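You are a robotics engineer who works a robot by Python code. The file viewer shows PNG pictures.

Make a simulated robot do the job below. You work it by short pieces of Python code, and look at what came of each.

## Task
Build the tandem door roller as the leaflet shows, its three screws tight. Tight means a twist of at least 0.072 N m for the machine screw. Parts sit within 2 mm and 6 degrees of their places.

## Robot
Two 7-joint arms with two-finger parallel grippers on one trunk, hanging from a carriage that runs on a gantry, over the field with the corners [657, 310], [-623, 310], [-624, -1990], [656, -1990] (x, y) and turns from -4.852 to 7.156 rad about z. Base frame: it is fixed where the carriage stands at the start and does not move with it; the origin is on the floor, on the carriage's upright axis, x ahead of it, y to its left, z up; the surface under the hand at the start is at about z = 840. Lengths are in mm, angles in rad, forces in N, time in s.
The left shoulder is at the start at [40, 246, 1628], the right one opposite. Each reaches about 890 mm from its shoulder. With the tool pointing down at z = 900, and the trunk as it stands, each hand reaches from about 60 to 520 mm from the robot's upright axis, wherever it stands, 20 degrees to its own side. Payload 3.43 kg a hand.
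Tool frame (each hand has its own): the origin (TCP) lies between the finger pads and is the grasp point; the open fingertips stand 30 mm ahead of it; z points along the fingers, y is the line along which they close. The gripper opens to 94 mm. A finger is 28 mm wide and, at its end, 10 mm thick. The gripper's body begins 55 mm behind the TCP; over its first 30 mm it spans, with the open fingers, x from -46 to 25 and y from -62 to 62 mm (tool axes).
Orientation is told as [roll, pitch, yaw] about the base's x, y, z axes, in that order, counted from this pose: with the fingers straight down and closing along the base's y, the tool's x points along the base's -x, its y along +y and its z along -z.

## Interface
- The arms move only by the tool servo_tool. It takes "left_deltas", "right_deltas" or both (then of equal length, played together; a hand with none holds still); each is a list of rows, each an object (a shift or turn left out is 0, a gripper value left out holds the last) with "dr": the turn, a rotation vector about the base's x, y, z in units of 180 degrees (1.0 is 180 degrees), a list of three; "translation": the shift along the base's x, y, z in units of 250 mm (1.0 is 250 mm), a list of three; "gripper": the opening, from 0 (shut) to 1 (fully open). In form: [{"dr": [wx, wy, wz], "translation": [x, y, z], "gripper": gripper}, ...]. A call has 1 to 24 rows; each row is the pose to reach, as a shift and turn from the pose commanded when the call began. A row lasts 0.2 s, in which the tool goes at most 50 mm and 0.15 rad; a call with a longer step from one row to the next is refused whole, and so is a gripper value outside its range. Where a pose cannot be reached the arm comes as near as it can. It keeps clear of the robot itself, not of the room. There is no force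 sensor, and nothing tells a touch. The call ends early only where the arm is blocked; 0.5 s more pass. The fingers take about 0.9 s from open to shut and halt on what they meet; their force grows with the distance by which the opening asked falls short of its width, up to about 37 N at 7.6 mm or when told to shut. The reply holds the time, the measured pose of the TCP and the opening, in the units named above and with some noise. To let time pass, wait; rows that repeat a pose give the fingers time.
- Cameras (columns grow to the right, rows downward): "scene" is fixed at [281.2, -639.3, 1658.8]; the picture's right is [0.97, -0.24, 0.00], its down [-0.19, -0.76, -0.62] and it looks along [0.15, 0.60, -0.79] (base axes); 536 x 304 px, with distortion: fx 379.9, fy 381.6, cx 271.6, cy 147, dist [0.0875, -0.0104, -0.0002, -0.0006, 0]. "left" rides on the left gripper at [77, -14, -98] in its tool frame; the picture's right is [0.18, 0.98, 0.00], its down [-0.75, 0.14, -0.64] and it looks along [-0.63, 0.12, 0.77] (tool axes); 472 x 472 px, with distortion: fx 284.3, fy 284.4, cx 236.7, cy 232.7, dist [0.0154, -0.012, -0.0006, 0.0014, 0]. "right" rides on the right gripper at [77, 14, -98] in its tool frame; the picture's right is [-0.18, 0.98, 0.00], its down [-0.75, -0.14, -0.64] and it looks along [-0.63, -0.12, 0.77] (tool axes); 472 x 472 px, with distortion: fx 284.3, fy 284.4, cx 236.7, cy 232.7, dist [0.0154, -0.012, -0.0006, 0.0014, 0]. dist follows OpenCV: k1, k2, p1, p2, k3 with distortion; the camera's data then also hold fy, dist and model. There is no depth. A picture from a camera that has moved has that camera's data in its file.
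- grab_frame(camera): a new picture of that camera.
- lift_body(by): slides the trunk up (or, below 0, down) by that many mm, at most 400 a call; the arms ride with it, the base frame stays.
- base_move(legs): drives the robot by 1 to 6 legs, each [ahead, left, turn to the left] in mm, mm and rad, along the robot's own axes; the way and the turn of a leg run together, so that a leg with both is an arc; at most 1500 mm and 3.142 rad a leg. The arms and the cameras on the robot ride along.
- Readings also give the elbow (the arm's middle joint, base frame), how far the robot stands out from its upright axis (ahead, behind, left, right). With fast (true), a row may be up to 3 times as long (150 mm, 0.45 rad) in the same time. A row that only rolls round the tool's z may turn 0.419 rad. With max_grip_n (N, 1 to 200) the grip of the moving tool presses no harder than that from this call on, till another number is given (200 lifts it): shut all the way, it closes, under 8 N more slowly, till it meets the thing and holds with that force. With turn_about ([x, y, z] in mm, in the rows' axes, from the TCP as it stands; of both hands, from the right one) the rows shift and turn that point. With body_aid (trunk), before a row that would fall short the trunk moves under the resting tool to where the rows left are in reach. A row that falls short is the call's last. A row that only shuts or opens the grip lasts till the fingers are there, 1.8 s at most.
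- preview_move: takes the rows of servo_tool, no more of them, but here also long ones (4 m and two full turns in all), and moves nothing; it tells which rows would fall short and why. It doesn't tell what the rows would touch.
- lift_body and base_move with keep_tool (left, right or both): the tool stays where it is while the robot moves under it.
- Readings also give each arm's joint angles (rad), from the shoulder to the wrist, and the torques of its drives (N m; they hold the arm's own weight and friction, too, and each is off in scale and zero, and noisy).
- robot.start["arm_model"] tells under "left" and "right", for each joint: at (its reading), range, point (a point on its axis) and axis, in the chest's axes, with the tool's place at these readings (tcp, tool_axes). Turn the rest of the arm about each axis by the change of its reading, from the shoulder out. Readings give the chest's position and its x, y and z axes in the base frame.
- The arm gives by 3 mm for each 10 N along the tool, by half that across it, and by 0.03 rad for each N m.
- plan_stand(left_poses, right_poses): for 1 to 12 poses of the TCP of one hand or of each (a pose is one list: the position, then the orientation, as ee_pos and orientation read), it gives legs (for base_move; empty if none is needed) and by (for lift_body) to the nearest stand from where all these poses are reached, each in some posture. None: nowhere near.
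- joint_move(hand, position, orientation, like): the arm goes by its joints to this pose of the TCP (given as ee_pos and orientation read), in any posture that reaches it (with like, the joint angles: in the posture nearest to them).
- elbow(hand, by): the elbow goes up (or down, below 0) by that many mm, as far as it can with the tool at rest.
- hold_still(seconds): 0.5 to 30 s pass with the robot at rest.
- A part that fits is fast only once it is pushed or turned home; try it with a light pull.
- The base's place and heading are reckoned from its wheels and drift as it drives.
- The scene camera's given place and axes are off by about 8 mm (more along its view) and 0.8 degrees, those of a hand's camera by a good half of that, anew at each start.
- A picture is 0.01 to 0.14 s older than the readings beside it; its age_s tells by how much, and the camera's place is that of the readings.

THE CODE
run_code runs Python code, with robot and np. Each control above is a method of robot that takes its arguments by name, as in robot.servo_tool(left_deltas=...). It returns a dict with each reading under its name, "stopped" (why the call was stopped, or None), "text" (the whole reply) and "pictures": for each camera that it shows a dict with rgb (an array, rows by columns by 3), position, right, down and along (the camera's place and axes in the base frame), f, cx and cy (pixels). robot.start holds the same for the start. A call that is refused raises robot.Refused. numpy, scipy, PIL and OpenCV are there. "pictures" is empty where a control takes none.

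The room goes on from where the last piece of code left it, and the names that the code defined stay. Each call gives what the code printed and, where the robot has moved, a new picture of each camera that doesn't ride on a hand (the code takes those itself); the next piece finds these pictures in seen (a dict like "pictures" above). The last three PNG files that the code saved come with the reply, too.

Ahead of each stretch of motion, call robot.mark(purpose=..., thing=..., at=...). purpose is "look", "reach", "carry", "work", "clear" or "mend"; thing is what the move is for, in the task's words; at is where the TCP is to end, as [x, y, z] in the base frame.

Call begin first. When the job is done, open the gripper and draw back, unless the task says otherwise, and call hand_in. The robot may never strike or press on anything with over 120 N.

Request:
begin()

```text
The code runs in /workdir/runs/start0.
clock: 0.0
left_ee_pos: [284.8, 270.0, 1157.7]
left_orientation: [0.001, -0.001, 0.001]
left_gripper_width: 93.9
left_joint angles: [-0.436, -0.023, 0.07, 2.203, 0.047, -1.765, -0.119]
left_joint torques: [1.5, 0.76, 0.72, 6.98, 0.1, -0.05, 0.03]
left_elbow: [-75.5, 241.5, 1309.2]
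right_ee_pos: [570.7, -67.7, 1202.8]
right_orientation: [-0.002, 0.0, 0.001]
right_gripper_width: 93.9
right_joint angles: [0.515, -0.157, -0.316, 1.23, 0.119, -1.768, 0.234]
right_joint torques: [20.82, -6.38, 0.64, 12.89, 0.39, 0.03, -0.18]
right_elbow: [230.3, -183.9, 1351.8]
trunk travel left (down, up): [-781.0, 0.0]
robot x, y, heading: [-1.9, 1.0, -0.003]
stands out: [617.0, 137.0, 332.0, 312.0]
chest position: [0.5, 0.1, 1629.8]
chest axes: [[1.0, 0.0, 0.0], [0.0, 1.0, 0.0], [0.0, 0.0, 1.0]]
at 0 s; pictures: scene
```

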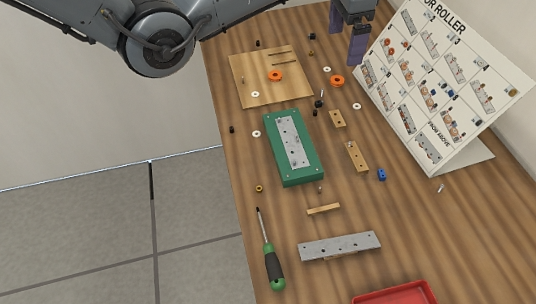

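```python
import numpy as np, cv2, json
from PIL import Image
print(robot.start.keys())
for k,v in robot.start.items():
    if k not in('pictures',): print(k, v)
def save(p,name,s=1):
    im=Image.fromarray(p['rgb'])
    if s!=1: im=im.resize((int(im.width*s),int(im.height*s)),Image.LANCZOS)
    im.save(name)
for c in ['scene','left','right']:
    r=robot.grab_frame(camera=c)
    p=r['pictures'][c]
    print(c,{k:v for k,v in p.items() if k!='rgb'})
    save(p,c+'.png',3 if c=='scene' else 2)
```

```text
dict_keys(['stopped', 'text', 'clock', 'left_ee_pos', 'left_orientation', 'left_gripper_width', 'left_joint angles', 'left_joint torques', 'left_elbow', 'right_ee_pos', 'right_orientation', 'right_gripper_width', 'right_joint angles', 'right_joint torques', 'right_elbow', 'trunk travel left (down, up)', 'robot x, y, heading', 'stands out', 'chest position', 'chest axes', 'pictures', 'arm_model'])
stopped None
text clock: 0.0
left_ee_pos: [284.8, 270.0, 1157.7]
left_orientation: [0.001, -0.001, 0.001]
left_gripper_width: 93.9
left_joint angles: [-0.436, -0.023, 0.07, 2.203, 0.047, -1.765, -0.119]
left_joint torques: [1.5, 0.76, 0.72, 6.98, 0.1, -0.05, 0.03]
left_elbow: [-75.5, 241.5, 1309.2]
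right_ee_pos: [570.7, -67.7, 1202.8]
right_orientation: [-0.002, 0.0, 0.001]
right_gripper_width: 93.9
right_joint angles: [0.515, -0.157, -0.316, 1.23, 0.119, -1.768, 0.234]
right_joint torques: [20.82, -6.38, 0.64, 12.89, 0.39, 0.03, -0.18]
right_elbow: [230.3, -183.9, 1351.8]
trunk travel left (down, up): [-781.0, 0.0]
robot x, y, heading: [-1.9, 1.0, -0.003]
stands out: [617.0, 137.0, 332.0, 312.0]
chest position: [0.5, 0.1, 1629.8]
chest axes: [[1.0, 0.0, 0.0], [0.0, 1.0, 0.0], [0.0, 0.0, 1.0]]
clock 0.0
left_ee_pos [284.8, 270.0, 1157.7]
left_orientation [0.001, -0.001, 0.001]
left_gripper_width 93.9
left_joint angles [-0.436, -0.023, 0.07, 2.203, 0.047, -1.765, -0.119]
left_joint torques [1.5, 0.76, 0.72, 6.98, 0.1, -0.05, 0.03]
left_elbow [-75.5, 241.5, 1309.2]
right_ee_pos [570.7, -67.7, 1202.8]
right_orientation [-0.002, 0.0, 0.001]
right_gripper_width 93.9
right_joint angles [0.515, -0.157, -0.316, 1.23, 0.119, -1.768, 0.234]
right_joint torques [20.82, -6.38, 0.64, 12.89, 0.39, 0.03, -0.18]
right_elbow [230.3, -183.9, 1351.8]
trunk travel left (down, up) [-781.0, 0.0]
robot x, y, heading [-1.9, 1.0, -0.003]
stands out [617.0, 137.0, 332.0, 312.0]
chest position [0.5, 0.1, 1629.8]
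chest axes [[1.0, 0.0, 0.0], [0.0, 1.0, 0.0], [0.0, 0.0, 1.0]]
arm_model {'left': {'at': [-0.43668, -0.02269, 0.06964, 2.20208, 0.04625, -1.76505, -0.11798], 'range': [[-1.15192, 2.96706], [-0.40143, 2.56563], [-2.56563, 2.56563], [0.03491, 2.51327], [-1.46608, 1.46608], [-2.00713, 2.00713], [-3.00197, 3.00197]], 'point': [[40.0, 173.2, 0.0], [40.0, 246.2, 0.0], [-3.0, 243.9, -92.1], [-75.0, 240.7, -320.1], [208.0, 261.1, -296.3], [284.2, 270.1, -281.2], [284.2, 270.1, -336.2]], 'axis': [[0.0, -1.0, 0.0], [0.9061, 0.0, -0.423], [0.4229, 0.0227, 0.9059], [0.0726, -0.9973, -0.0089], [-0.1917, -0.0227, 0.9812], [0.1178, -0.993, 0.0], [0.0, 0.0, 1.0]], 'slides': [False, False, False, False, False, False, False], 'tcp': [284.1, 270.1, -471.2], 'tool_axes': [[-1.0, -0.0001, 0.0], [-0.0001, 1.0, 0.0], [0.0, 0.0, -1.0]]}, 'right': {'at': [0.51452, -0.15725, -0.3159, 1.23046, 0.11938, -1.76715, 0.2337], 'range': [[-1.15192, 2.96706], [-0.40143, 2.56563], [-2.56563, 2.56563], [0.03491, 2.51327], [-1.46608, 1.46608], [-2.00713, 2.00713], [-3.00197, 3.00197]], 'point': [[40.0, -173.2, 0.0], [40.0, -246.2, 0.0], [89.4, -230.3, -87.4], [229.8, -183.5, -275.3], [496.0, -85.5, -251.2], [570.6, -67.7, -235.9], [570.6, -67.7, -290.9]], 'axis': [[0.0, -1.0, 0.0], [-0.8705, 0.0, -0.4921], [0.486, 0.1566, -0.8598], [0.3436, -0.9388, 0.0233], [0.1899, 0.0452, -0.9808], [0.2316, -0.9728, 0.0], [0.0, 0.0, -1.0]], 'slides': [False, False, False, False, False, False, False], 'tcp': [570.6, -67.7, -425.9], 'tool_axes': [[-1.0, 0.0, 0.0], [0.0, 1.0, 0.0], [0.0, 0.0, -1.0]]}}
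scene {'position': array([ 281.2, -639.3, 1658.8]), 'right': array([ 0.9703, -0.242 ,  0.    ]), 'down': array([-0.1904, -0.7637, -0.6169]), 'along': array([ 0.1493,  0.5985, -0.7871]), 'f': 379.9, 'cx': 271.6, 'cy': 147.0, 'fy': 381.6, 'dist': array([ 0.0875, -0.0104, -0.0002, -0.0006,  0.    ]), 'model': 'radial', 'age_s': 0.079}
left {'position': array([ 207.1,  255.5, 1253.9]), 'right': array([-0.1841,  0.9829, -0.0012]), 'down': array([0.7539, 0.142 , 0.6415]), 'along': array([ 0.6307,  0.1172, -0.7671]), 'f': 284.3, 'cx': 236.7, 'cy': 232.7, 'fy': 284.4, 'dist': array([ 0.0154, -0.012 , -0.0006,  0.0014,  0.    ]), 'model': 'radial', 'age_s': 0.044}
right {'position': array([ 493.5,  -53. , 1299.4]), 'right': array([1.840e-01, 9.829e-01, 1.000e-04]), 'down': array([ 0.7536, -0.1411,  0.642 ]), 'along': array([ 0.6311, -0.118 , -0.7667]), 'f': 284.3, 'cx': 236.7, 'cy': 232.7, 'fy': 284.4, 'dist': array([ 0.0154, -0.012 , -0.0006,  0.0014,  0.    ]), 'model': 'radial', 'age_s': 0.024}
at 0 s; pictures: scene.png, left.png, right.png
```

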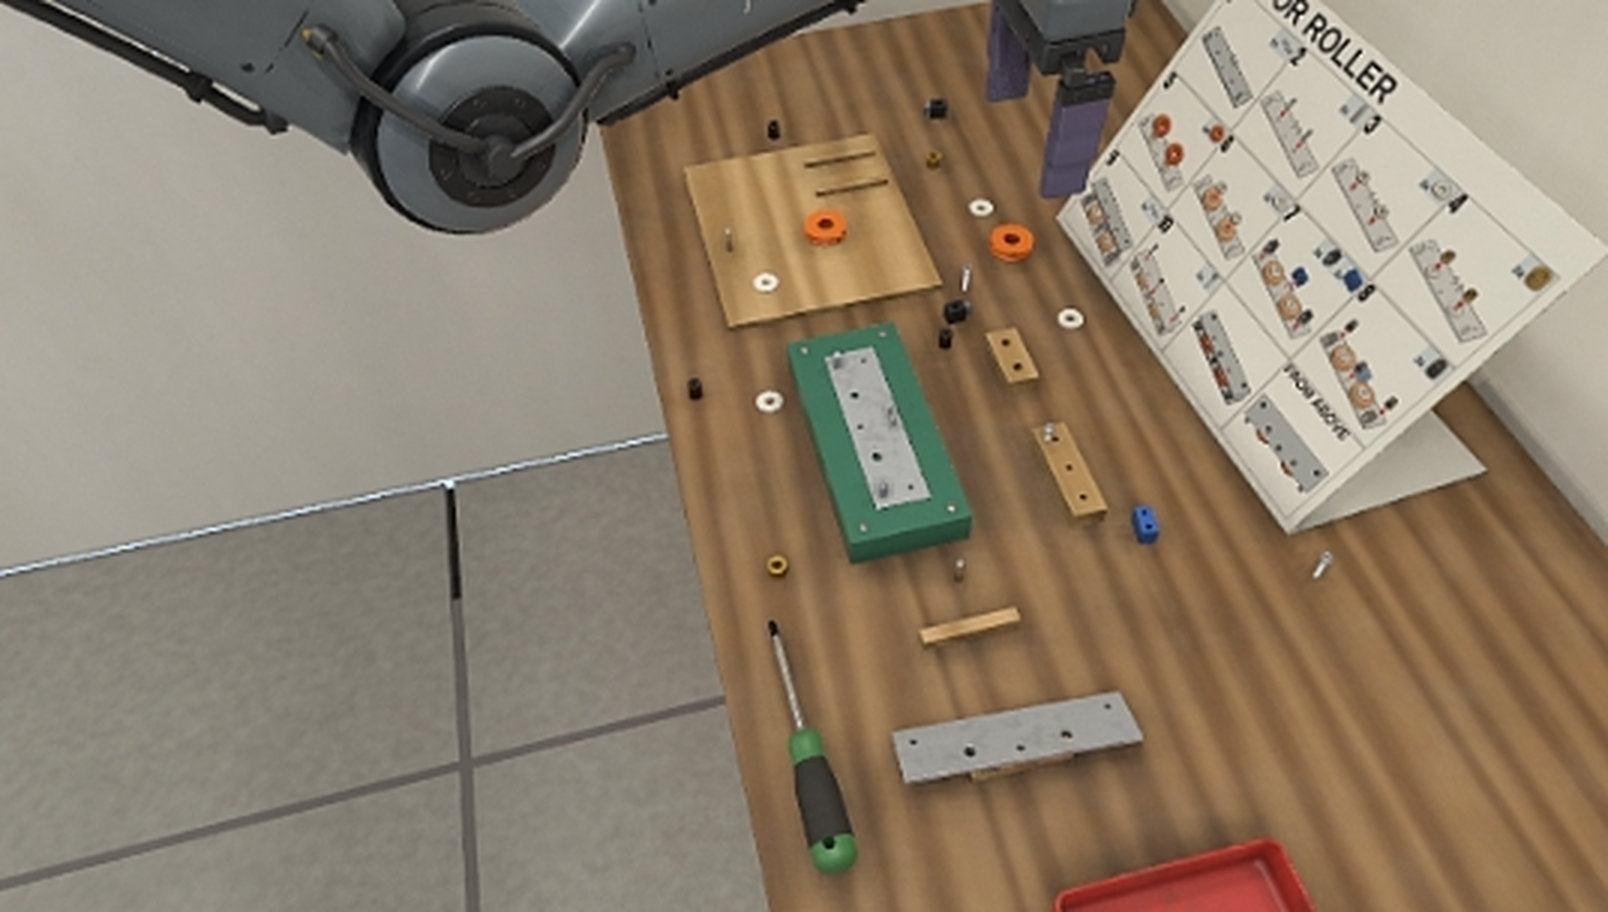

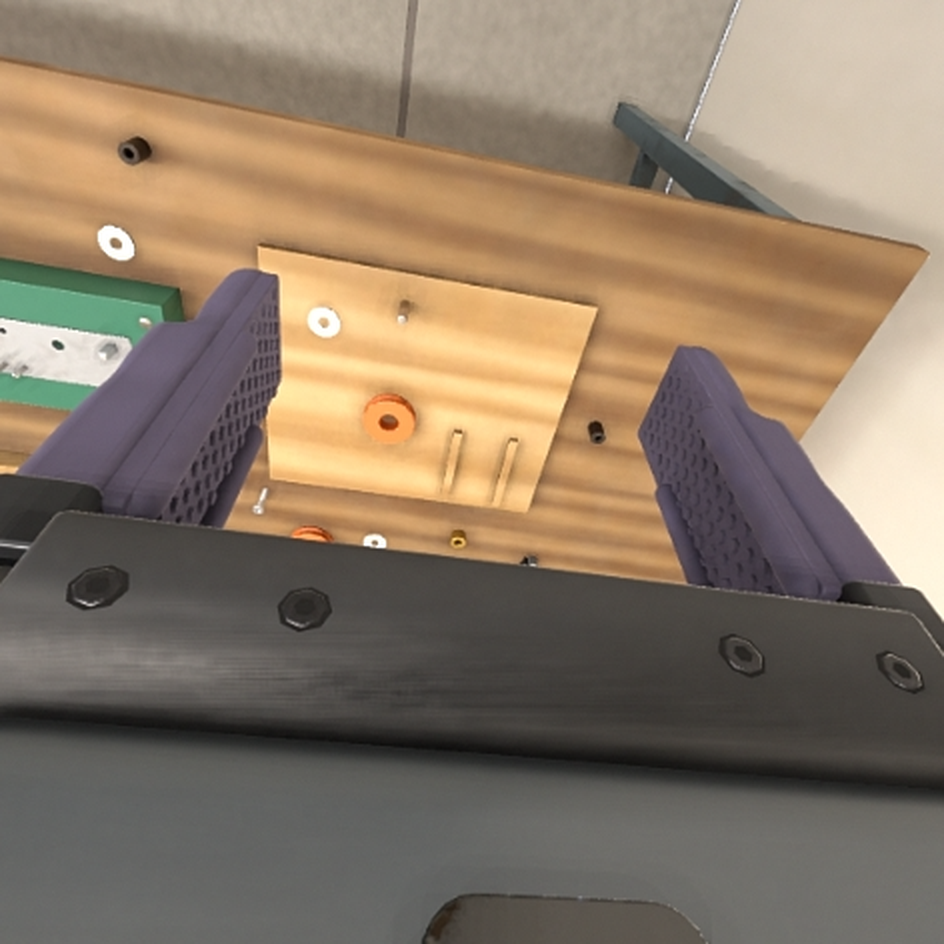

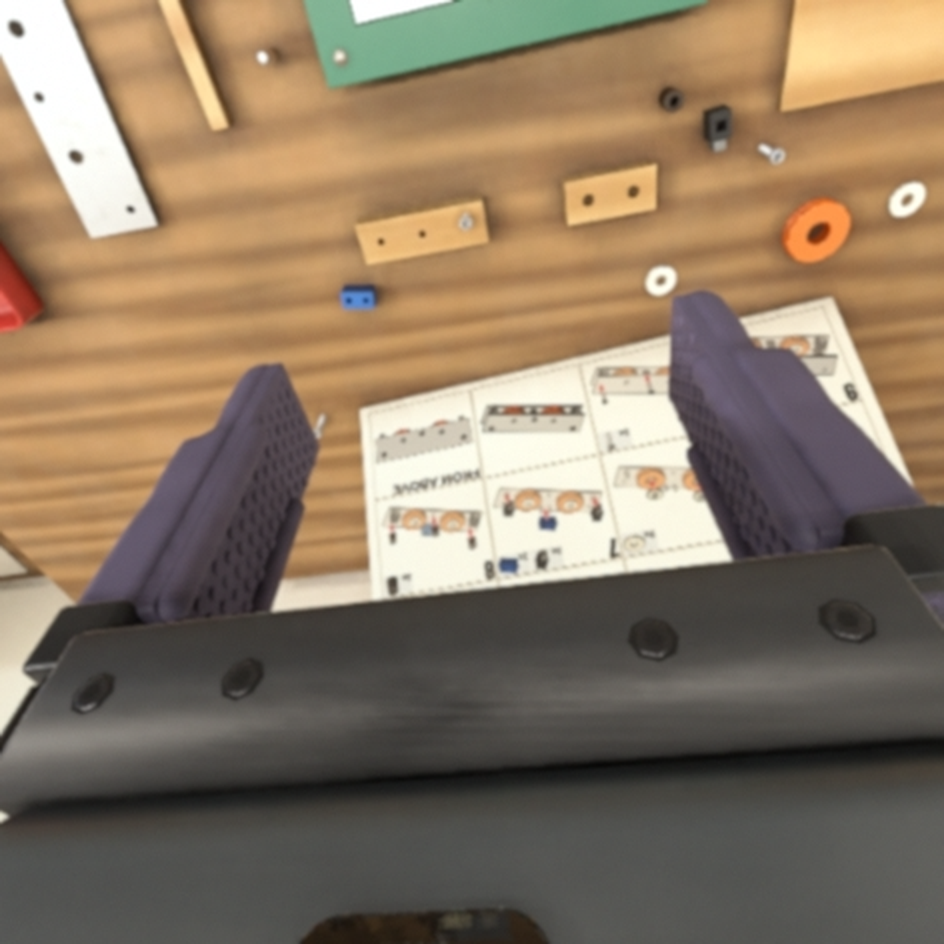

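```python
def grab(c,n=1):
    ps=[robot.grab_frame(camera=c)['pictures'][c] for i in range(n)]
    p=dict(ps[0]); p['rgb']=np.clip(np.mean([q['rgb'].astype(float) for q in ps],0)+.5,0,255).astype(np.uint8)
    p['rgbf']=np.mean([q['rgb'].astype(np.float32) for q in ps],0)
    for k in ['position','right','down','along']: p[k]=np.mean([q[k] for q in ps],0)
    p['cam']=c
    return p
def KD(p): return np.array([[p['f'],0,p['cx']],[0,p['fy'],p['cy']],[0,0,1.]]),np.array(p['dist'],float)
def Rc(p): return np.array([p['right'],p['down'],p['along']]).T
def ray(p,u,v):
    K,D=KD(p); xy=cv2.undistortPoints(np.array([[[u,v]]],float),K,D)[0,0]
    d=Rc(p)@np.array([xy[0],xy[1],1]); return d/np.linalg.norm(d)
def bp(p,u,v,z=840):
    d=ray(p,u,v); o=np.array(p['position']); return o+d*(z-o[2])/d[2]
def proj(p,X):
    X=np.atleast_2d(np.array(X,float)); K,D=KD(p)
    Xc=(X-p['position'])@Rc(p)
    return cv2.projectPoints(Xc,np.zeros(3),np.zeros(3),K,D)[0][:,0]
def crop(p,x0,y0,x1,y1,s,name,rot=False):
    im=Image.fromarray(p['rgb'][y0:y1,x0:x1]).resize(((x1-x0)*s,(y1-y0)*s),Image.BICUBIC)
    if rot: im=im.rotate(180)
    im.save(name)
S0=grab('scene',12); L0=grab('left',8); R0=grab('right',8)
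crop(S0,345,0,536,185,7,'a.png')
crop(S0,215,20,400,200,7,'b.png')
crop(R0,170,140,472,305,5,'c.png',True)
for n,(u,v) in dict(fix=(877,430),leafL=(1060,215),leafR=(1290,530),sd=(833,855),sdtip=(773,627),top=(1018,740),blue=(1145,525),screw=(1322,566),wheel=(826,228),wheel2=(1011,243)).items():
    print(n,bp(S0,u/3,v/3).round())
```

```text
fix [495. -18. 840.]
leafL [765. 217. 840.]
leafR [ 805. -207.  840.]
sd [ 360. -378.  840.]
sdtip [ 358. -193.  840.]
top [ 516. -330.  840.]
blue [ 689. -174.  840.]
screw [ 812. -245.  840.]
wheel [518. 259. 840.]
wheel2 [700. 189. 840.]
at 0 s; pictures: a.png, b.png, c.png
```

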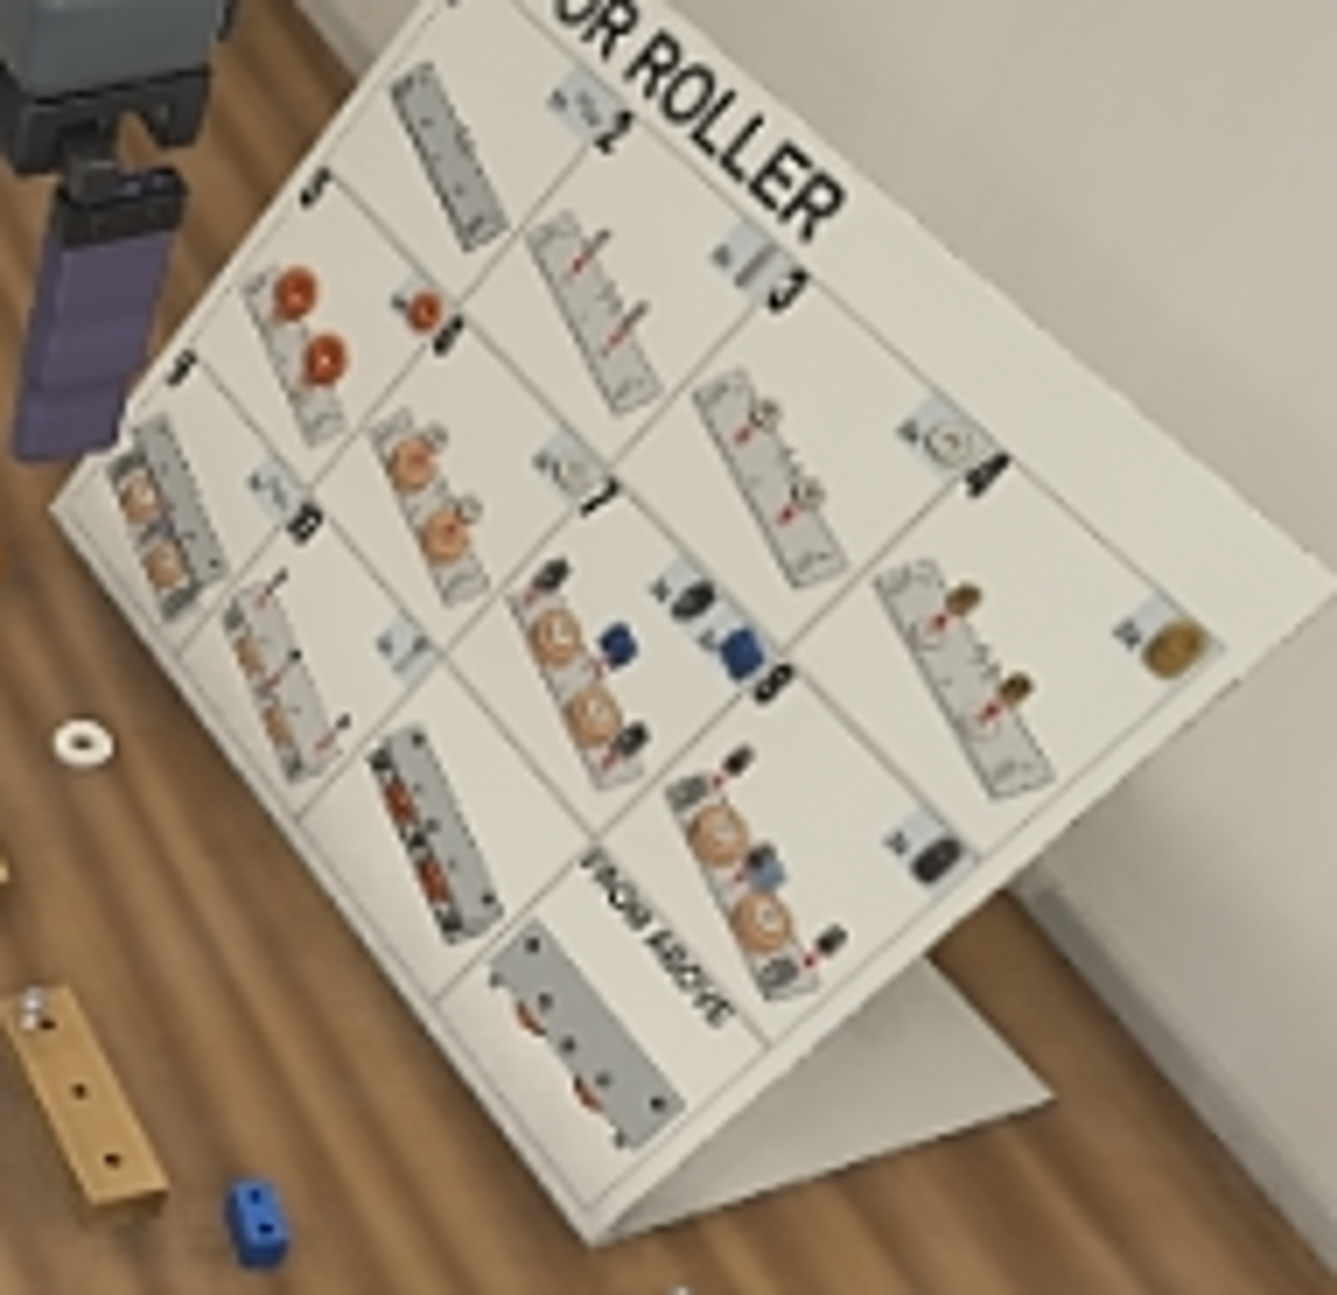

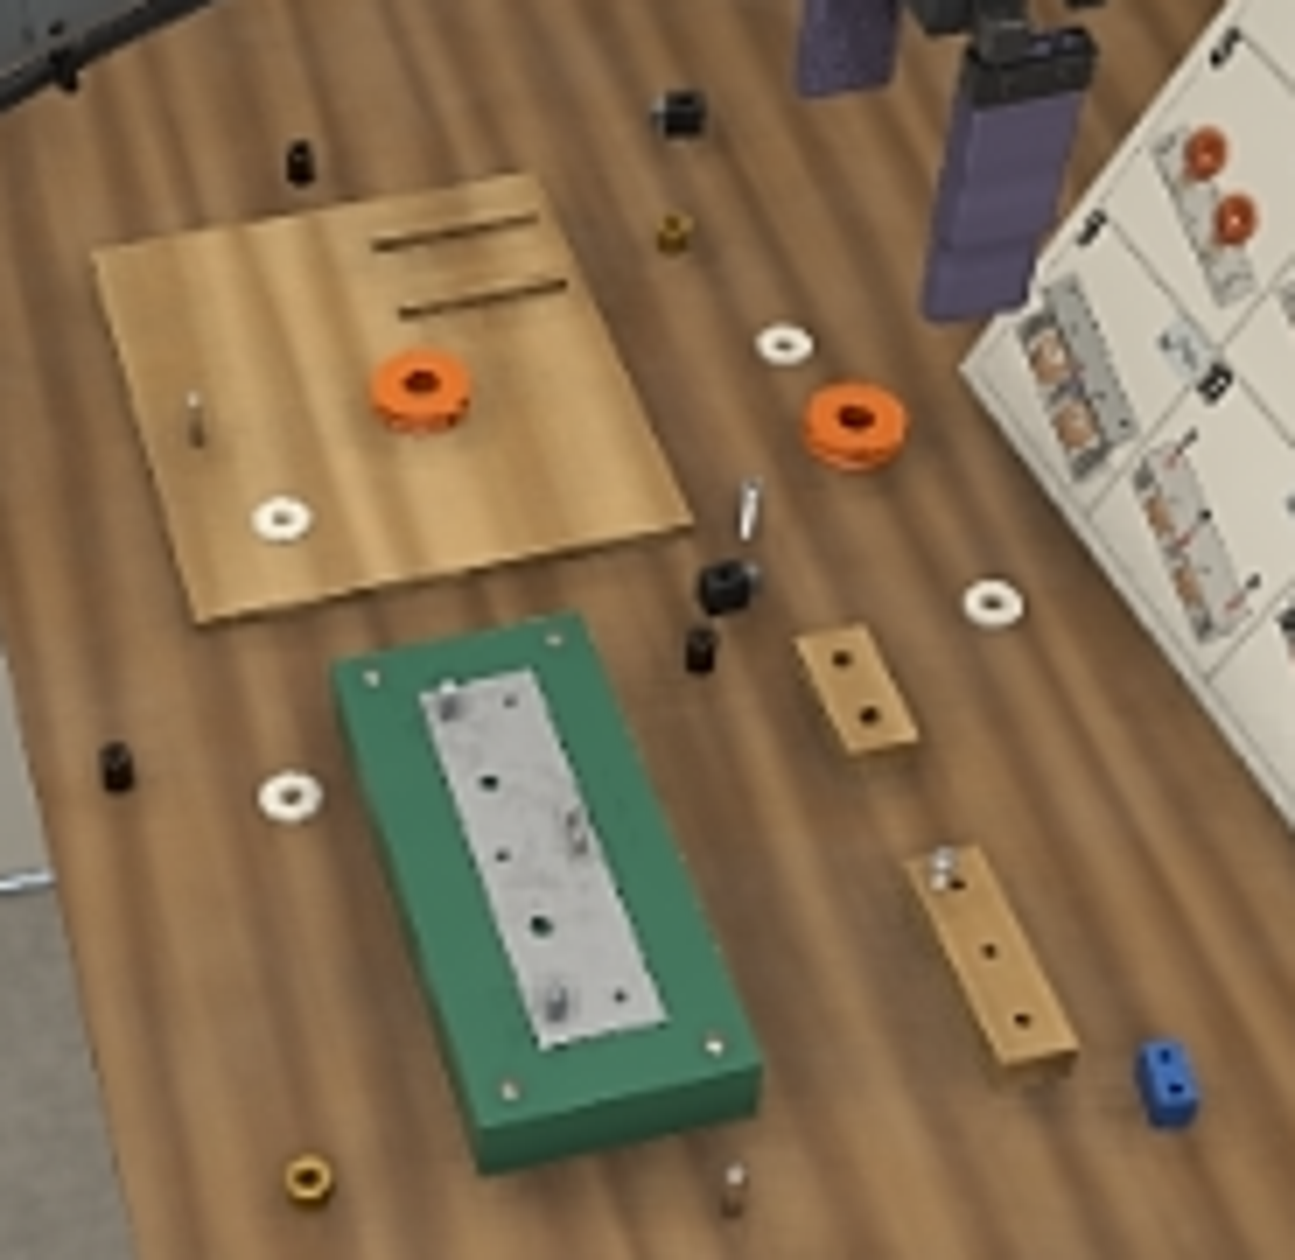

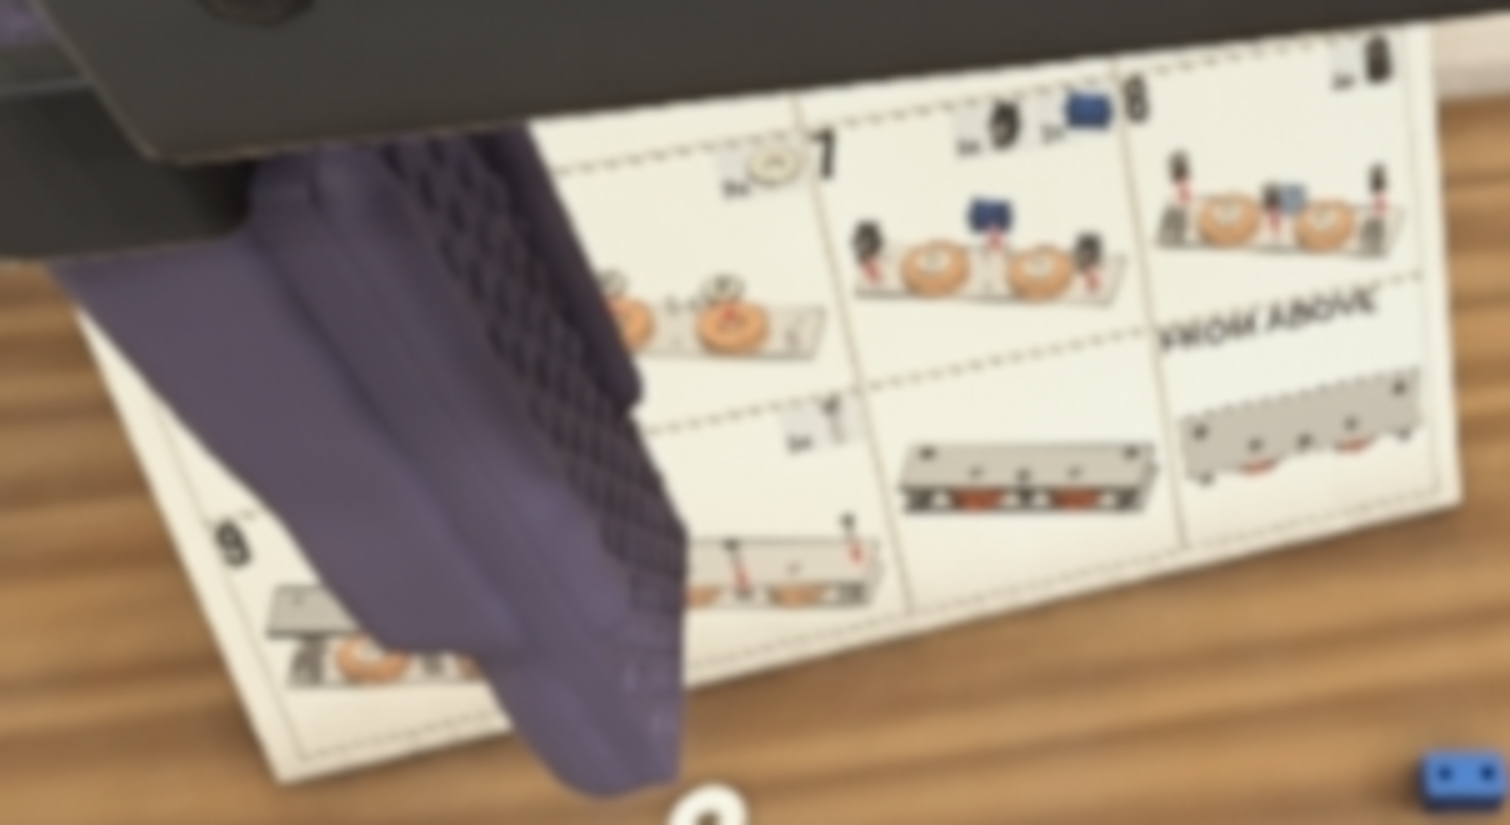

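```python
import time
pts=dict(spacerA=(773,135),brushA=(936,113),bushA=(933,162),washA=(981,208),wheelB=(1011,246),wheelA=(826,231),pinA=(729,248),washB=(765,283),screwA=(966,278),brushB=(955,316),spacerB=(945,344),washC=(1070,319),washD=(769,401),spacerC=(695,395),bushB=(777,568),pinB=(959,577),blue=(1145,532),screwB=(1322,566),screwC=(1050,450),top=(1018,760),sdh=(833,860),sdt=(773,627))
for n,(u,v) in pts.items(): print(n,bp(S0,u/3-.33,v/3-.33).round())
def ortho(p,x0,x1,y0,y1,z,s=1.0):
    # picture: up = +x, left = +y
    xs=np.arange(x1,x0,-1/s); ys=np.arange(y1,y0,-1/s)
    X,Y=np.meshgrid(xs,ys,indexing='ij')
    P=np.stack([X,Y,np.full_like(X,z)],-1).reshape(-1,3)
    Xc=(P-p['position'])@Rc(p)
    x=Xc[:,0]/Xc[:,2]; y=Xc[:,1]/Xc[:,2]; r2=x*x+y*y; k1,k2,p1,p2,k3=p['dist']
    c=1+k1*r2+k2*r2*r2
    u=p['f']*(x*c+2*p1*x*y+p2*(r2+2*x*x))+p['cx']; v=p['fy']*(y*c+p1*(r2+2*y*y)+2*p2*x*y)+p['cy']
    bad=(Xc[:,2]<=0)|(r2>2.5); u[bad]=-10
    return cv2.remap(p['rgb'],u.reshape(X.shape).astype(np.float32),v.reshape(X.shape).astype(np.float32),cv2.INTER_CUBIC)
Image.fromarray(ortho(S0,280,900,-520,520,840,1.4)).save('a.png')
Image.fromarray(ortho(L0,280,900,-520,520,840,1.4)).save('b.png')
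Image.fromarray(ortho(R0,280,900,-520,520,840,1.4)).save('c.png')
```

```text
spacerA [497. 427. 840.]
brushA [690. 420. 840.]
bushA [660. 337. 840.]
washA [687. 250. 840.]
wheelB [698. 186. 840.]
wheelA [516. 256. 840.]
pinA [410. 255. 840.]
washB [436. 195. 840.]
screwA [637. 152. 840.]
brushB [610. 104. 840.]
spacerB [588.  70. 840.]
washC [718.  72. 840.]
washD [406.  41. 840.]
spacerC [340.  65. 840.]
bushB [ 373. -139.  840.]
pinB [ 518. -184.  840.]
blue [ 686. -179.  840.]
screwB [ 812. -244.  840.]
screwC [640. -77. 840.]
top [ 510. -344.  840.]
sdh [ 358. -381.  840.]
sdt [ 357. -192.  840.]
at 0 s; pictures: a.png, b.png, c.png
```

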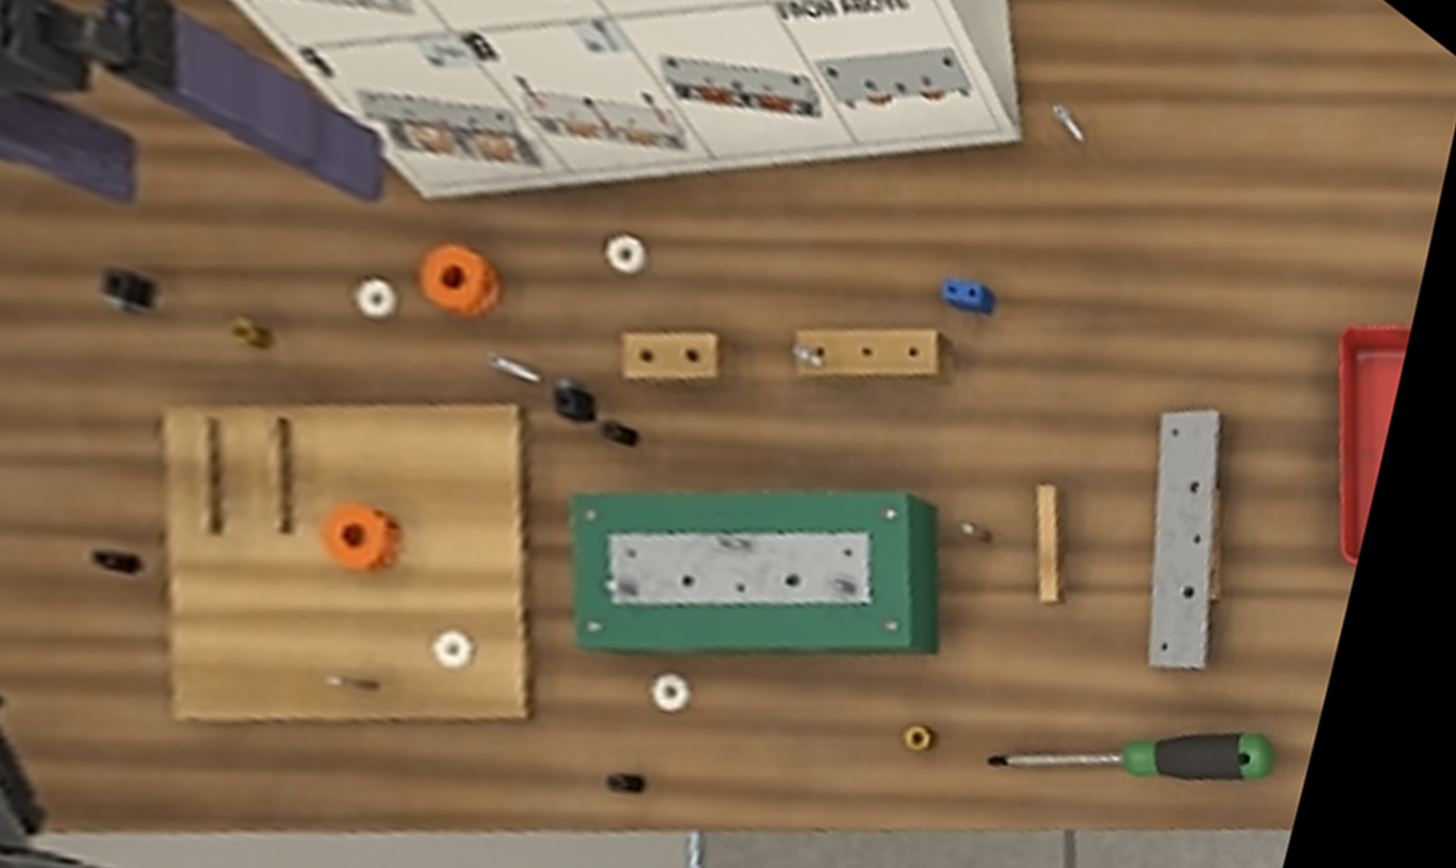

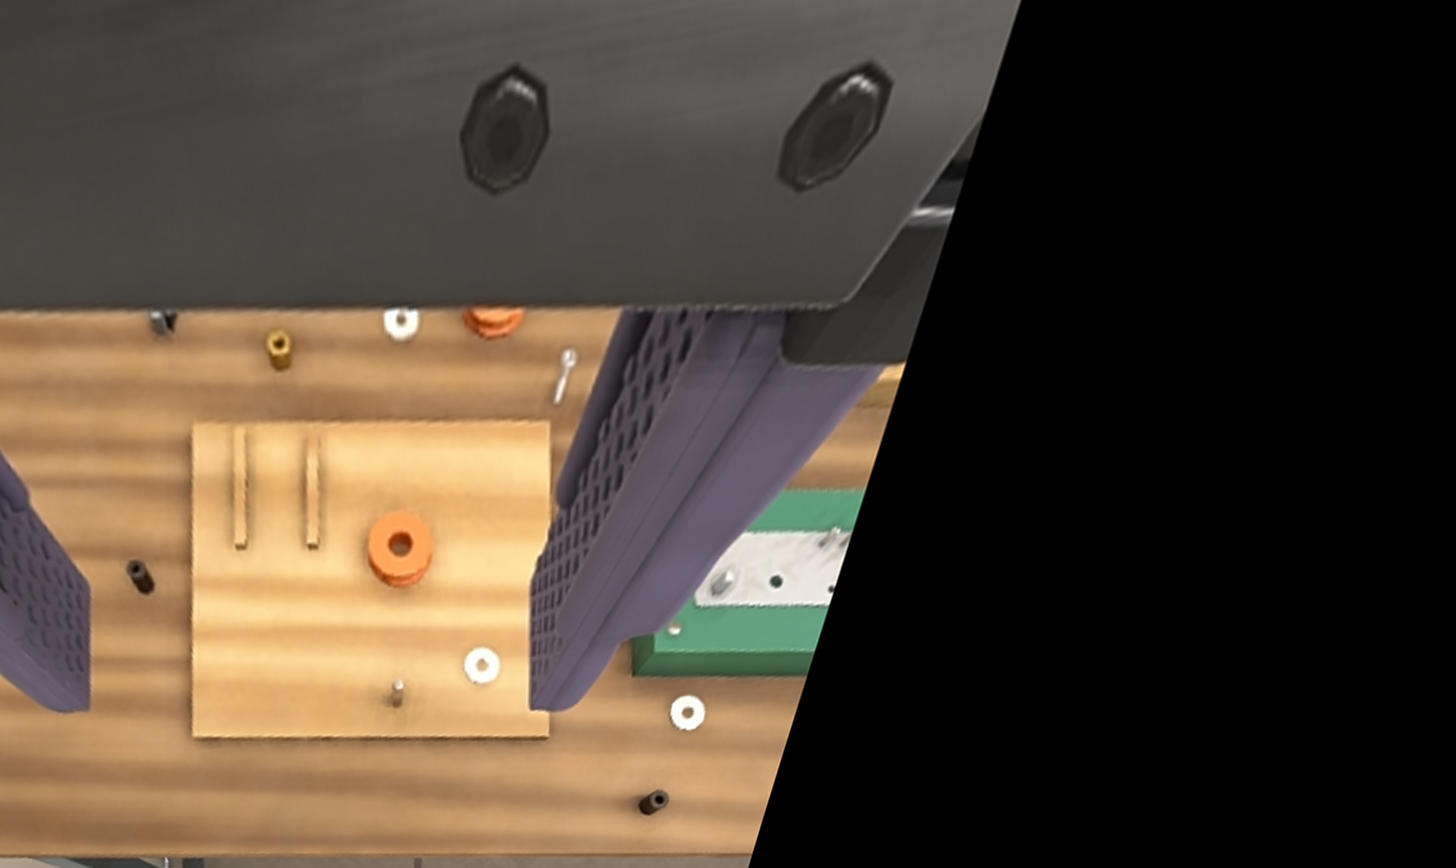

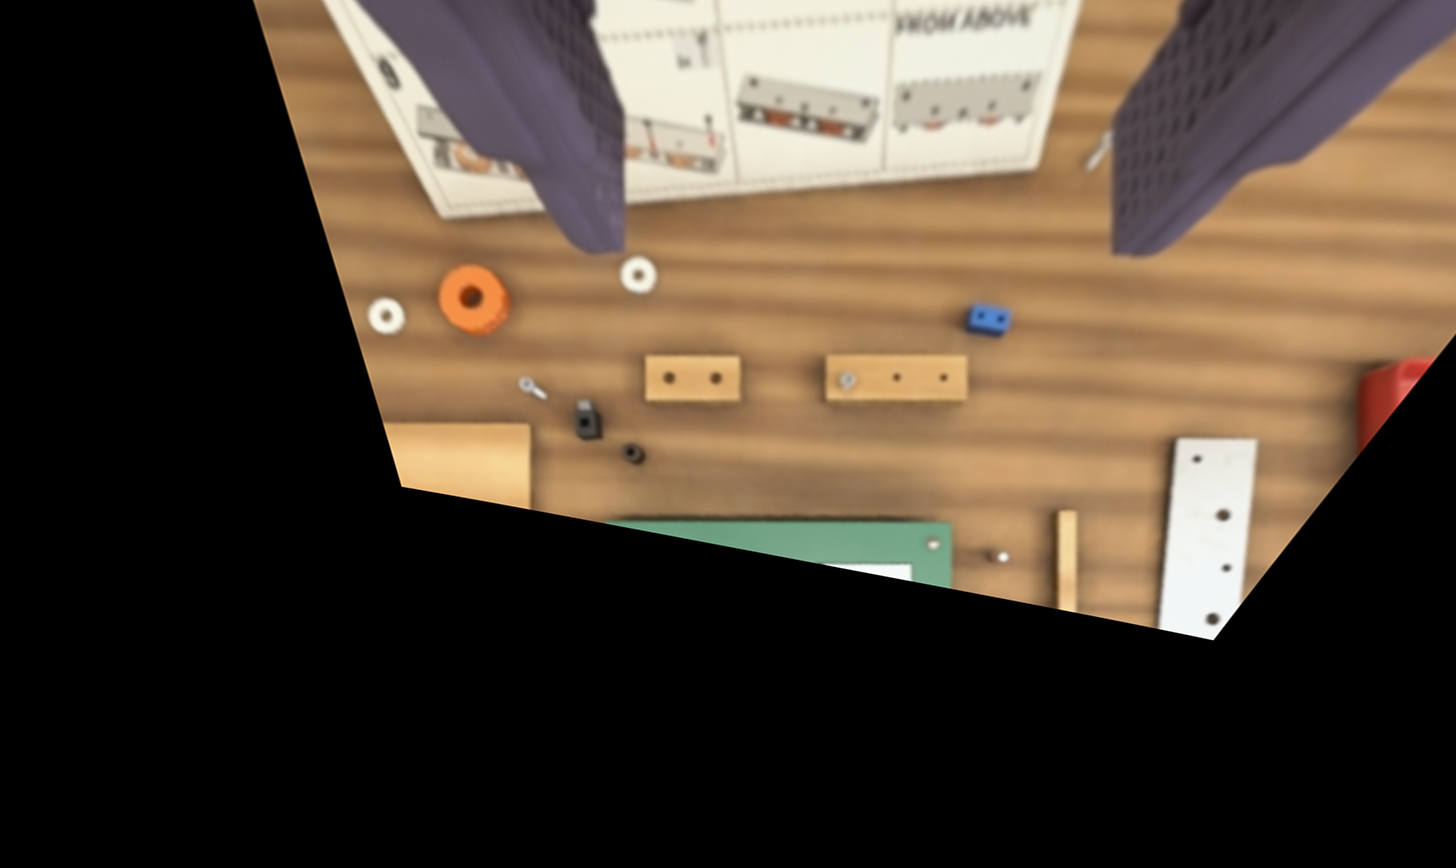

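```python
from scipy.spatial.transform import Rotation as Rot
from scipy.optimize import least_squares
AM=robot.start['arm_model']
R0T=np.diag([-1.,1,-1])
def RT(rpy): return Rot.from_euler('xyz',rpy).as_matrix()@R0T
def rpy_of(R): return Rot.from_matrix(R@R0T.T).as_euler('xyz')
def fk(h,q,full=False):
    m=AM[h]; R=np.eye(3); t=np.zeros(3); P=[]
    for i in range(7):
        a=np.array(m['axis'][i]); a/=np.linalg.norm(a); p=np.array(m['point'][i])
        P.append(R@p+t)
        Ri=Rot.from_rotvec(a*(q[i]-m['at'][i])).as_matrix()
        t=t+R@(p-Ri@p); R=R@Ri
    pos=R@np.array(m['tcp'])+t; RR=R@np.array(m['tool_axes']).T
    return (pos,RR,P) if full else (pos,RR)
def ik(h,pos,R,chest,q0=None):
    m=AM[h]; lo,hi=np.array(m['range']).T; q0=np.array(m['at']) if q0 is None else np.array(q0)
    def f(q):
        p,Rr=fk(h,q)
        return np.r_[p+chest-pos,200*Rot.from_matrix(Rr@R.T).as_rotvec(),0.3*(q-(lo+hi)/2)/(hi-lo)*4]
    s=least_squares(f,np.clip(q0,lo+.06,hi-.06),bounds=(lo+.05,hi-.05),max_nfev=60)
    return s.x,np.linalg.norm(s.fun[:6])
W=dict(spacerA=(478,412),brushA=(668,402),bushA=(640,320),washA=(672,234),wheelB=(682,178),pinA=(400,236),screwA=(615,125),washC=(703,63),washD=(391,29),spacerC=(326,55),bushB=(358,-145),pinB=(503,-190),blue=(670,-187),screwB=(782,-258),screwC=(628,-85),top=(493,-340),sd=(343,-330),fixL=(480,60),fixR=(480,-90))
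for chest in [(180,-50,1400),(150,-50,1350),(200,-100,1400),(220,-50,1450)]:
    print(chest)
    for h in ['left','right']:
        o=''
        for n,(x,y) in W.items():
            q,e=ik(h,np.array([x,y,872.]),RT([0,0,0]),np.array(chest))
            o+=f"{n}:{'X' if e>1 else round(q[3],1)} "
        print(' ',h,o)
```

```text
(180, -50, 1400)
  left spacerA:1.8 brushA:1.3 bushA:1.5 washA:1.4 wheelB:1.4 pinA:2.2 screwA:1.6 washC:1.2 washD:2.1 spacerC:2.2 bushB:1.7 pinB:1.3 blue:X screwB:X screwC:1.3 top:X sd:X fixL:1.9 fixR:1.7 
  right spacerA:X brushA:X bushA:X washA:X wheelB:X pinA:X screwA:X washC:X washD:1.7 spacerC:1.7 bushB:2.1 pinB:1.9 blue:1.4 screwB:0.9 screwC:1.4 top:2.0 sd:2.2 fixL:1.5 fixR:1.8 
(150, -50, 1350)
  left spacerA:1.9 brushA:1.3 bushA:1.5 washA:1.5 wheelB:1.4 pinA:2.2 screwA:1.7 washC:1.3 washD:2.1 spacerC:2.3 bushB:1.8 pinB:1.4 blue:X screwB:X screwC:1.3 top:X sd:X fixL:2.0 fixR:1.7 
  right spacerA:X brushA:X bushA:X washA:X wheelB:X pinA:X screwA:X washC:X washD:1.8 spacerC:1.8 bushB:2.2 pinB:2.0 blue:1.4 screwB:0.9 screwC:1.5 top:2.0 sd:2.3 fixL:1.6 fixR:1.9 
(200, -100, 1400)
  left spacerA:1.8 brushA:1.3 bushA:1.5 washA:1.5 wheelB:1.5 pinA:2.2 screwA:1.7 washC:1.4 washD:2.1 spacerC:2.2 bushB:1.9 pinB:1.5 blue:1.0 screwB:X screwC:1.5 top:X sd:1.3 fixL:2.0 fixR:1.8 
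  right spacerA:X brushA:X bushA:X washA:X wheelB:X pinA:X screwA:X washC:X washD:1.6 spacerC:1.6 bushB:2.1 pinB:1.9 blue:1.4 screwB:1.0 screwC:1.4 top:2.0 sd:2.3 fixL:1.4 fixR:1.8 
(220, -50, 1450)
  left spacerA:1.8 brushA:1.3 bushA:1.5 washA:1.4 wheelB:1.4 pinA:2.1 screwA:1.6 washC:1.3 washD:2.0 spacerC:2.0 bushB:1.6 pinB:1.3 blue:X screwB:X screwC:1.3 top:X sd:X fixL:1.9 fixR:1.6 
  right spacerA:X brushA:X bushA:X washA:X wheelB:X pinA:X screwA:X washC:X washD:1.6 spacerC:1.6 bushB:2.0 pinB:1.9 blue:1.4 screwB:0.9 screwC:1.4 top:1.9 sd:2.1 fixL:1.4 fixR:1.8
at 0 s; pictures: none, as the robot has not moved
```

```python
A=bp(S0,1060/3,215/3); B=bp(S0,1290/3,531/3); e=(A-B)/np.linalg.norm(A-B)
d=ray(S0,1606/3,250/3); o=S0['position']; t=((B-o)@e)/(d@e); C=o+t*d
print(A,B,C,np.linalg.norm(C-B),np.degrees(np.arcsin((C-B)[2]/np.linalg.norm(C-B))))
def read(n=6):
    rs=[robot.grab_frame(camera='scene') for i in range(n)]
    out={}
    for h in ['left','right']:
        out[h]=dict(p=np.mean([r[h+'_ee_pos'] for r in rs],0),R=Rot.from_matrix([RT(r[h+'_orientation']) for r in rs]).mean().as_matrix(),w=np.mean([r[h+'_gripper_width'] for r in rs]),q=np.mean([r[h+'_joint angles'] for r in rs],0),tq=np.mean([r[h+'_joint torques'] for r in rs],0),sd=np.std([r[h+'_ee_pos'] for r in rs],0))
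    out['chest']=np.mean([r['chest position'] for r in rs],0); out['clock']=rs[-1]['clock']
    return out
t0=time.time(); s=read(20); print(time.time()-t0)
print(s)
r=robot.grab_frame(camera='left'); print(r.keys()); print(r['text'])
for i in range(5):
    r=robot.grab_frame(camera='left'); print(r['left_ee_pos'],r['left_orientation'],r['pictures']['left']['position'],r['clock'])
```

```text
[765.39922895 216.73487217 840.        ] [ 804.33194586 -207.99268388  840.        ] [ 938.66274573 -195.6792304  1113.05205143] 304.55509800768317 63.70957164965202
Traceback (most recent call last):
  File "code5", line 12, in <module>
    t0=time.time(); s=read(20); print(time.time()-t0)
                      ~~~~^^^^
  File "code5", line 9, in read
    out[h]=dict(p=np.mean([r[h+'_ee_pos'] for r in rs],0),R=Rot.from_matrix([RT(r[h+'_orientation']) for r in rs]).mean().as_matrix(),w=np.mean([r[h+'_gripper_width'] for r in rs]),q=np.mean([r[h+'_joint angles'] for r in rs],0),tq=np.mean([r[h+'_joint torques'] for r in rs],0),sd=np.std([r[h+'_ee_pos'] for r in rs],0))
                           ~^^^^^^^^^^^^^
KeyError: 'left_ee_pos'
at 0 s; pictures: none, as the robot has not moved
```

```python
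r=robot.grab_frame(camera='left'); print(r.keys()); print(r['text'])
for i in range(6):
    r=robot.grab_frame(camera='left'); p=r['pictures']['left']; print(p['position'],p['right'],p['along'],p['age_s'])
r=robot.preview_move(left_deltas=[{'translation':[0,0,0.01]}]); print(r)
print([m for m in dir(robot) if not m.startswith('_')])
```

```text
dict_keys(['stopped', 'text', 'taken', 'pictures'])
taken
[ 207.1  255.5 1253.9] [-0.1841  0.9829 -0.0012] [ 0.6307  0.1172 -0.7671] 0.044
[ 207.1  255.5 1253.9] [-0.1841  0.9829 -0.0012] [ 0.6307  0.1172 -0.7671] 0.044
[ 207.1  255.5 1253.9] [-0.1841  0.9829 -0.0012] [ 0.6307  0.1172 -0.7671] 0.044
[ 207.1  255.5 1253.9] [-0.1841  0.9829 -0.0012] [ 0.6307  0.1172 -0.7671] 0.044
[ 207.1  255.5 1253.9] [-0.1841  0.9829 -0.0012] [ 0.6307  0.1172 -0.7671] 0.044
[ 207.1  255.5 1253.9] [-0.1841  0.9829 -0.0012] [ 0.6307  0.1172 -0.7671] 0.044
{'stopped': None, 'text': 'every row is in reach', 'every row is in reach': '', 'pictures': {}}
['Refused', 'start']
at 0 s; pictures: scene
```

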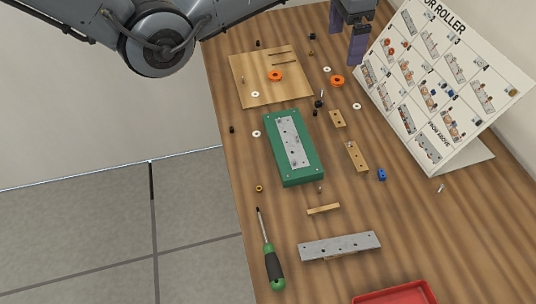

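```python
a=robot.grab_frame(camera='left')['pictures']['left']['rgb'].astype(float); b=robot.grab_frame(camera='left')['pictures']['left']['rgb'].astype(float)
print('img diff',(a-b).std())
for i in range(5):
    r=robot.hold_still(seconds=0.5)
    p=robot.grab_frame(camera='left')['pictures']['left']
    print(r['clock'],r['left_ee_pos'],r['left_orientation'],r['left_gripper_width'],r['chest position'],p['position'],p['right'],p['along'], r['left_joint angles'],r['left_joint torques'],r['robot x, y, heading'])
b=p['rgb'].astype(float);print('img diff',(a-b).std())
```

```text
img diff 1.2486959181650894
0.5 [284.9, 270.0, 1157.7] [0.001, -0.001, 0.001] 93.9 [0.5, 0.1, 1629.8] [ 207.2  255.5 1253.9] [-0.1842  0.9829 -0.0012] [ 0.6307  0.1173 -0.7671] [-0.436, -0.023, 0.07, 2.203, 0.047, -1.765, -0.119] [1.66, 0.87, 1.0, 6.77, 0.07, -0.03, 0.04] [-1.9, 1.0, -0.003]
1.0 [284.9, 270.0, 1157.7] [0.001, -0.001, 0.001] 93.9 [0.5, 0.1, 1629.8] [ 207.2  255.5 1253.9] [-0.1841  0.9829 -0.0012] [ 0.6307  0.1173 -0.7671] [-0.436, -0.023, 0.07, 2.203, 0.047, -1.765, -0.119] [1.48, 0.46, 0.56, 7.14, 0.07, -0.09, -0.02] [-1.9, 1.0, -0.003]
1.5 [284.8, 270.0, 1157.7] [0.001, -0.001, 0.001] 93.9 [0.5, 0.1, 1629.8] [ 207.1  255.5 1253.9] [-0.1841  0.9829 -0.0012] [ 0.6307  0.1172 -0.7671] [-0.436, -0.023, 0.07, 2.203, 0.047, -1.765, -0.119] [1.23, 0.63, 0.63, 6.98, 0.12, -0.06, 0.04] [-1.9, 1.0, -0.003]
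2.0 [284.8, 270.0, 1157.7] [0.001, -0.001, 0.001] 93.9 [0.5, 0.1, 1629.8] [ 207.1  255.5 1253.9] [-0.1841  0.9829 -0.0012] [ 0.6307  0.1172 -0.7671] [-0.436, -0.023, 0.07, 2.203, 0.047, -1.765, -0.119] [1.6, 0.46, 0.76, 6.77, 0.08, -0.02, 0.04] [-1.9, 1.0, -0.003]
2.5 [284.9, 270.0, 1157.7] [0.001, -0.001, 0.001] 93.9 [0.5, 0.1, 1629.8] [ 207.2  255.5 1253.9] [-0.1841  0.9829 -0.0012] [ 0.6307  0.1172 -0.7671] [-0.436, -0.023, 0.07, 2.203, 0.047, -1.765, -0.119] [1.74, 0.48, 0.49, 6.85, 0.08, -0.05, 0.07] [-1.9, 1.0, -0.003]
img diff 3.0775797369439433
at 3 s; pictures: scene
```

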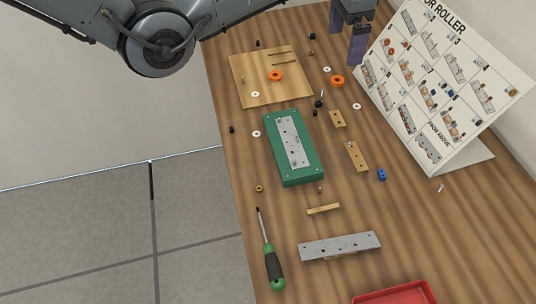

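```python
def show(r):
    print('t',r.get('clock'),'stopped',r['stopped'])
    for h in ['left','right']: print(' ',h,r[h+'_ee_pos'],r[h+'_orientation'],r[h+'_gripper_width'],r[h+'_joint angles'])
    print('  chest',r['chest position'],r['robot x, y, heading'])
robot.mark(purpose='reach',thing='the roller parts on the bench',at=[475,200,1158])
r=robot.base_move(legs=[[190,-70,0]],keep_tool='right'); show(r)
r=robot.lift_body(by=-250,keep_tool='both'); show(r); print(r['text'])
```

```text
t 7.2 stopped None
  left [474.8, 199.5, 1156.6] [0.0, -0.001, -0.005] 93.9 [-0.436, -0.023, 0.07, 2.203, 0.047, -1.765, -0.119]
  right [568.8, -68.9, 1201.1] [0.0, 0.0, -0.006] 93.9 [0.136, -0.026, -0.707, 1.803, 0.195, -1.93, 0.522]
  chest [190.3, -69.1, 1627.1] [190.4, -67.5, -0.007]
t 7.7 stopped None
  left [474.7, 199.5, 1156.6] [0.0, -0.001, -0.005] 93.9 [-0.436, -0.023, 0.07, 2.203, 0.047, -1.765, -0.119]
  right [568.9, -69.1, 1201.1] [0.0, 0.0, -0.006] 93.9 [0.136, -0.026, -0.707, 1.803, 0.195, -1.93, 0.522]
  chest [190.3, -69.1, 1627.1] [190.5, -67.5, -0.007]
clock: 7.7
left_ee_pos: [474.7, 199.5, 1156.6]
left_orientation: [0.0, -0.001, -0.005]
left_gripper_width: 93.9
left_joint angles: [-0.436, -0.023, 0.07, 2.203, 0.047, -1.765, -0.119]
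left_joint torques: [1.42, 0.76, 0.84, 6.53, 0.06, 0.0, 0.06]
left_elbow: [116.1, 174.7, 1308.0]
left hand out of reach, approached as far as the arm can: row 1
right_ee_pos: [568.9, -69.1, 1201.1]
right_orientation: [0.0, 0.0, -0.006]
right_gripper_width: 93.9
right_joint angles: [0.136, -0.026, -0.707, 1.803, 0.195, -1.93, 0.522]
right_joint torques: [12.16, -7.92, 1.04, 12.53, 0.4, 0.08, -0.19]
right_elbow: [296.4, -283.8, 1294.8]
trunk travel left (down, up): [-780.0, 1.0]
robot x, y, heading: [190.5, -67.5, -0.007]
stands out: [433.0, 137.0, 332.0, 314.0]
chest position: [190.3, -69.1, 1627.1]
chest axes: [[1.0, -0.0047, 0.0], [0.0047, 1.0, 0.0], [0.0, 0.0, 1.0]]
at 8 s; pictures: scene
```

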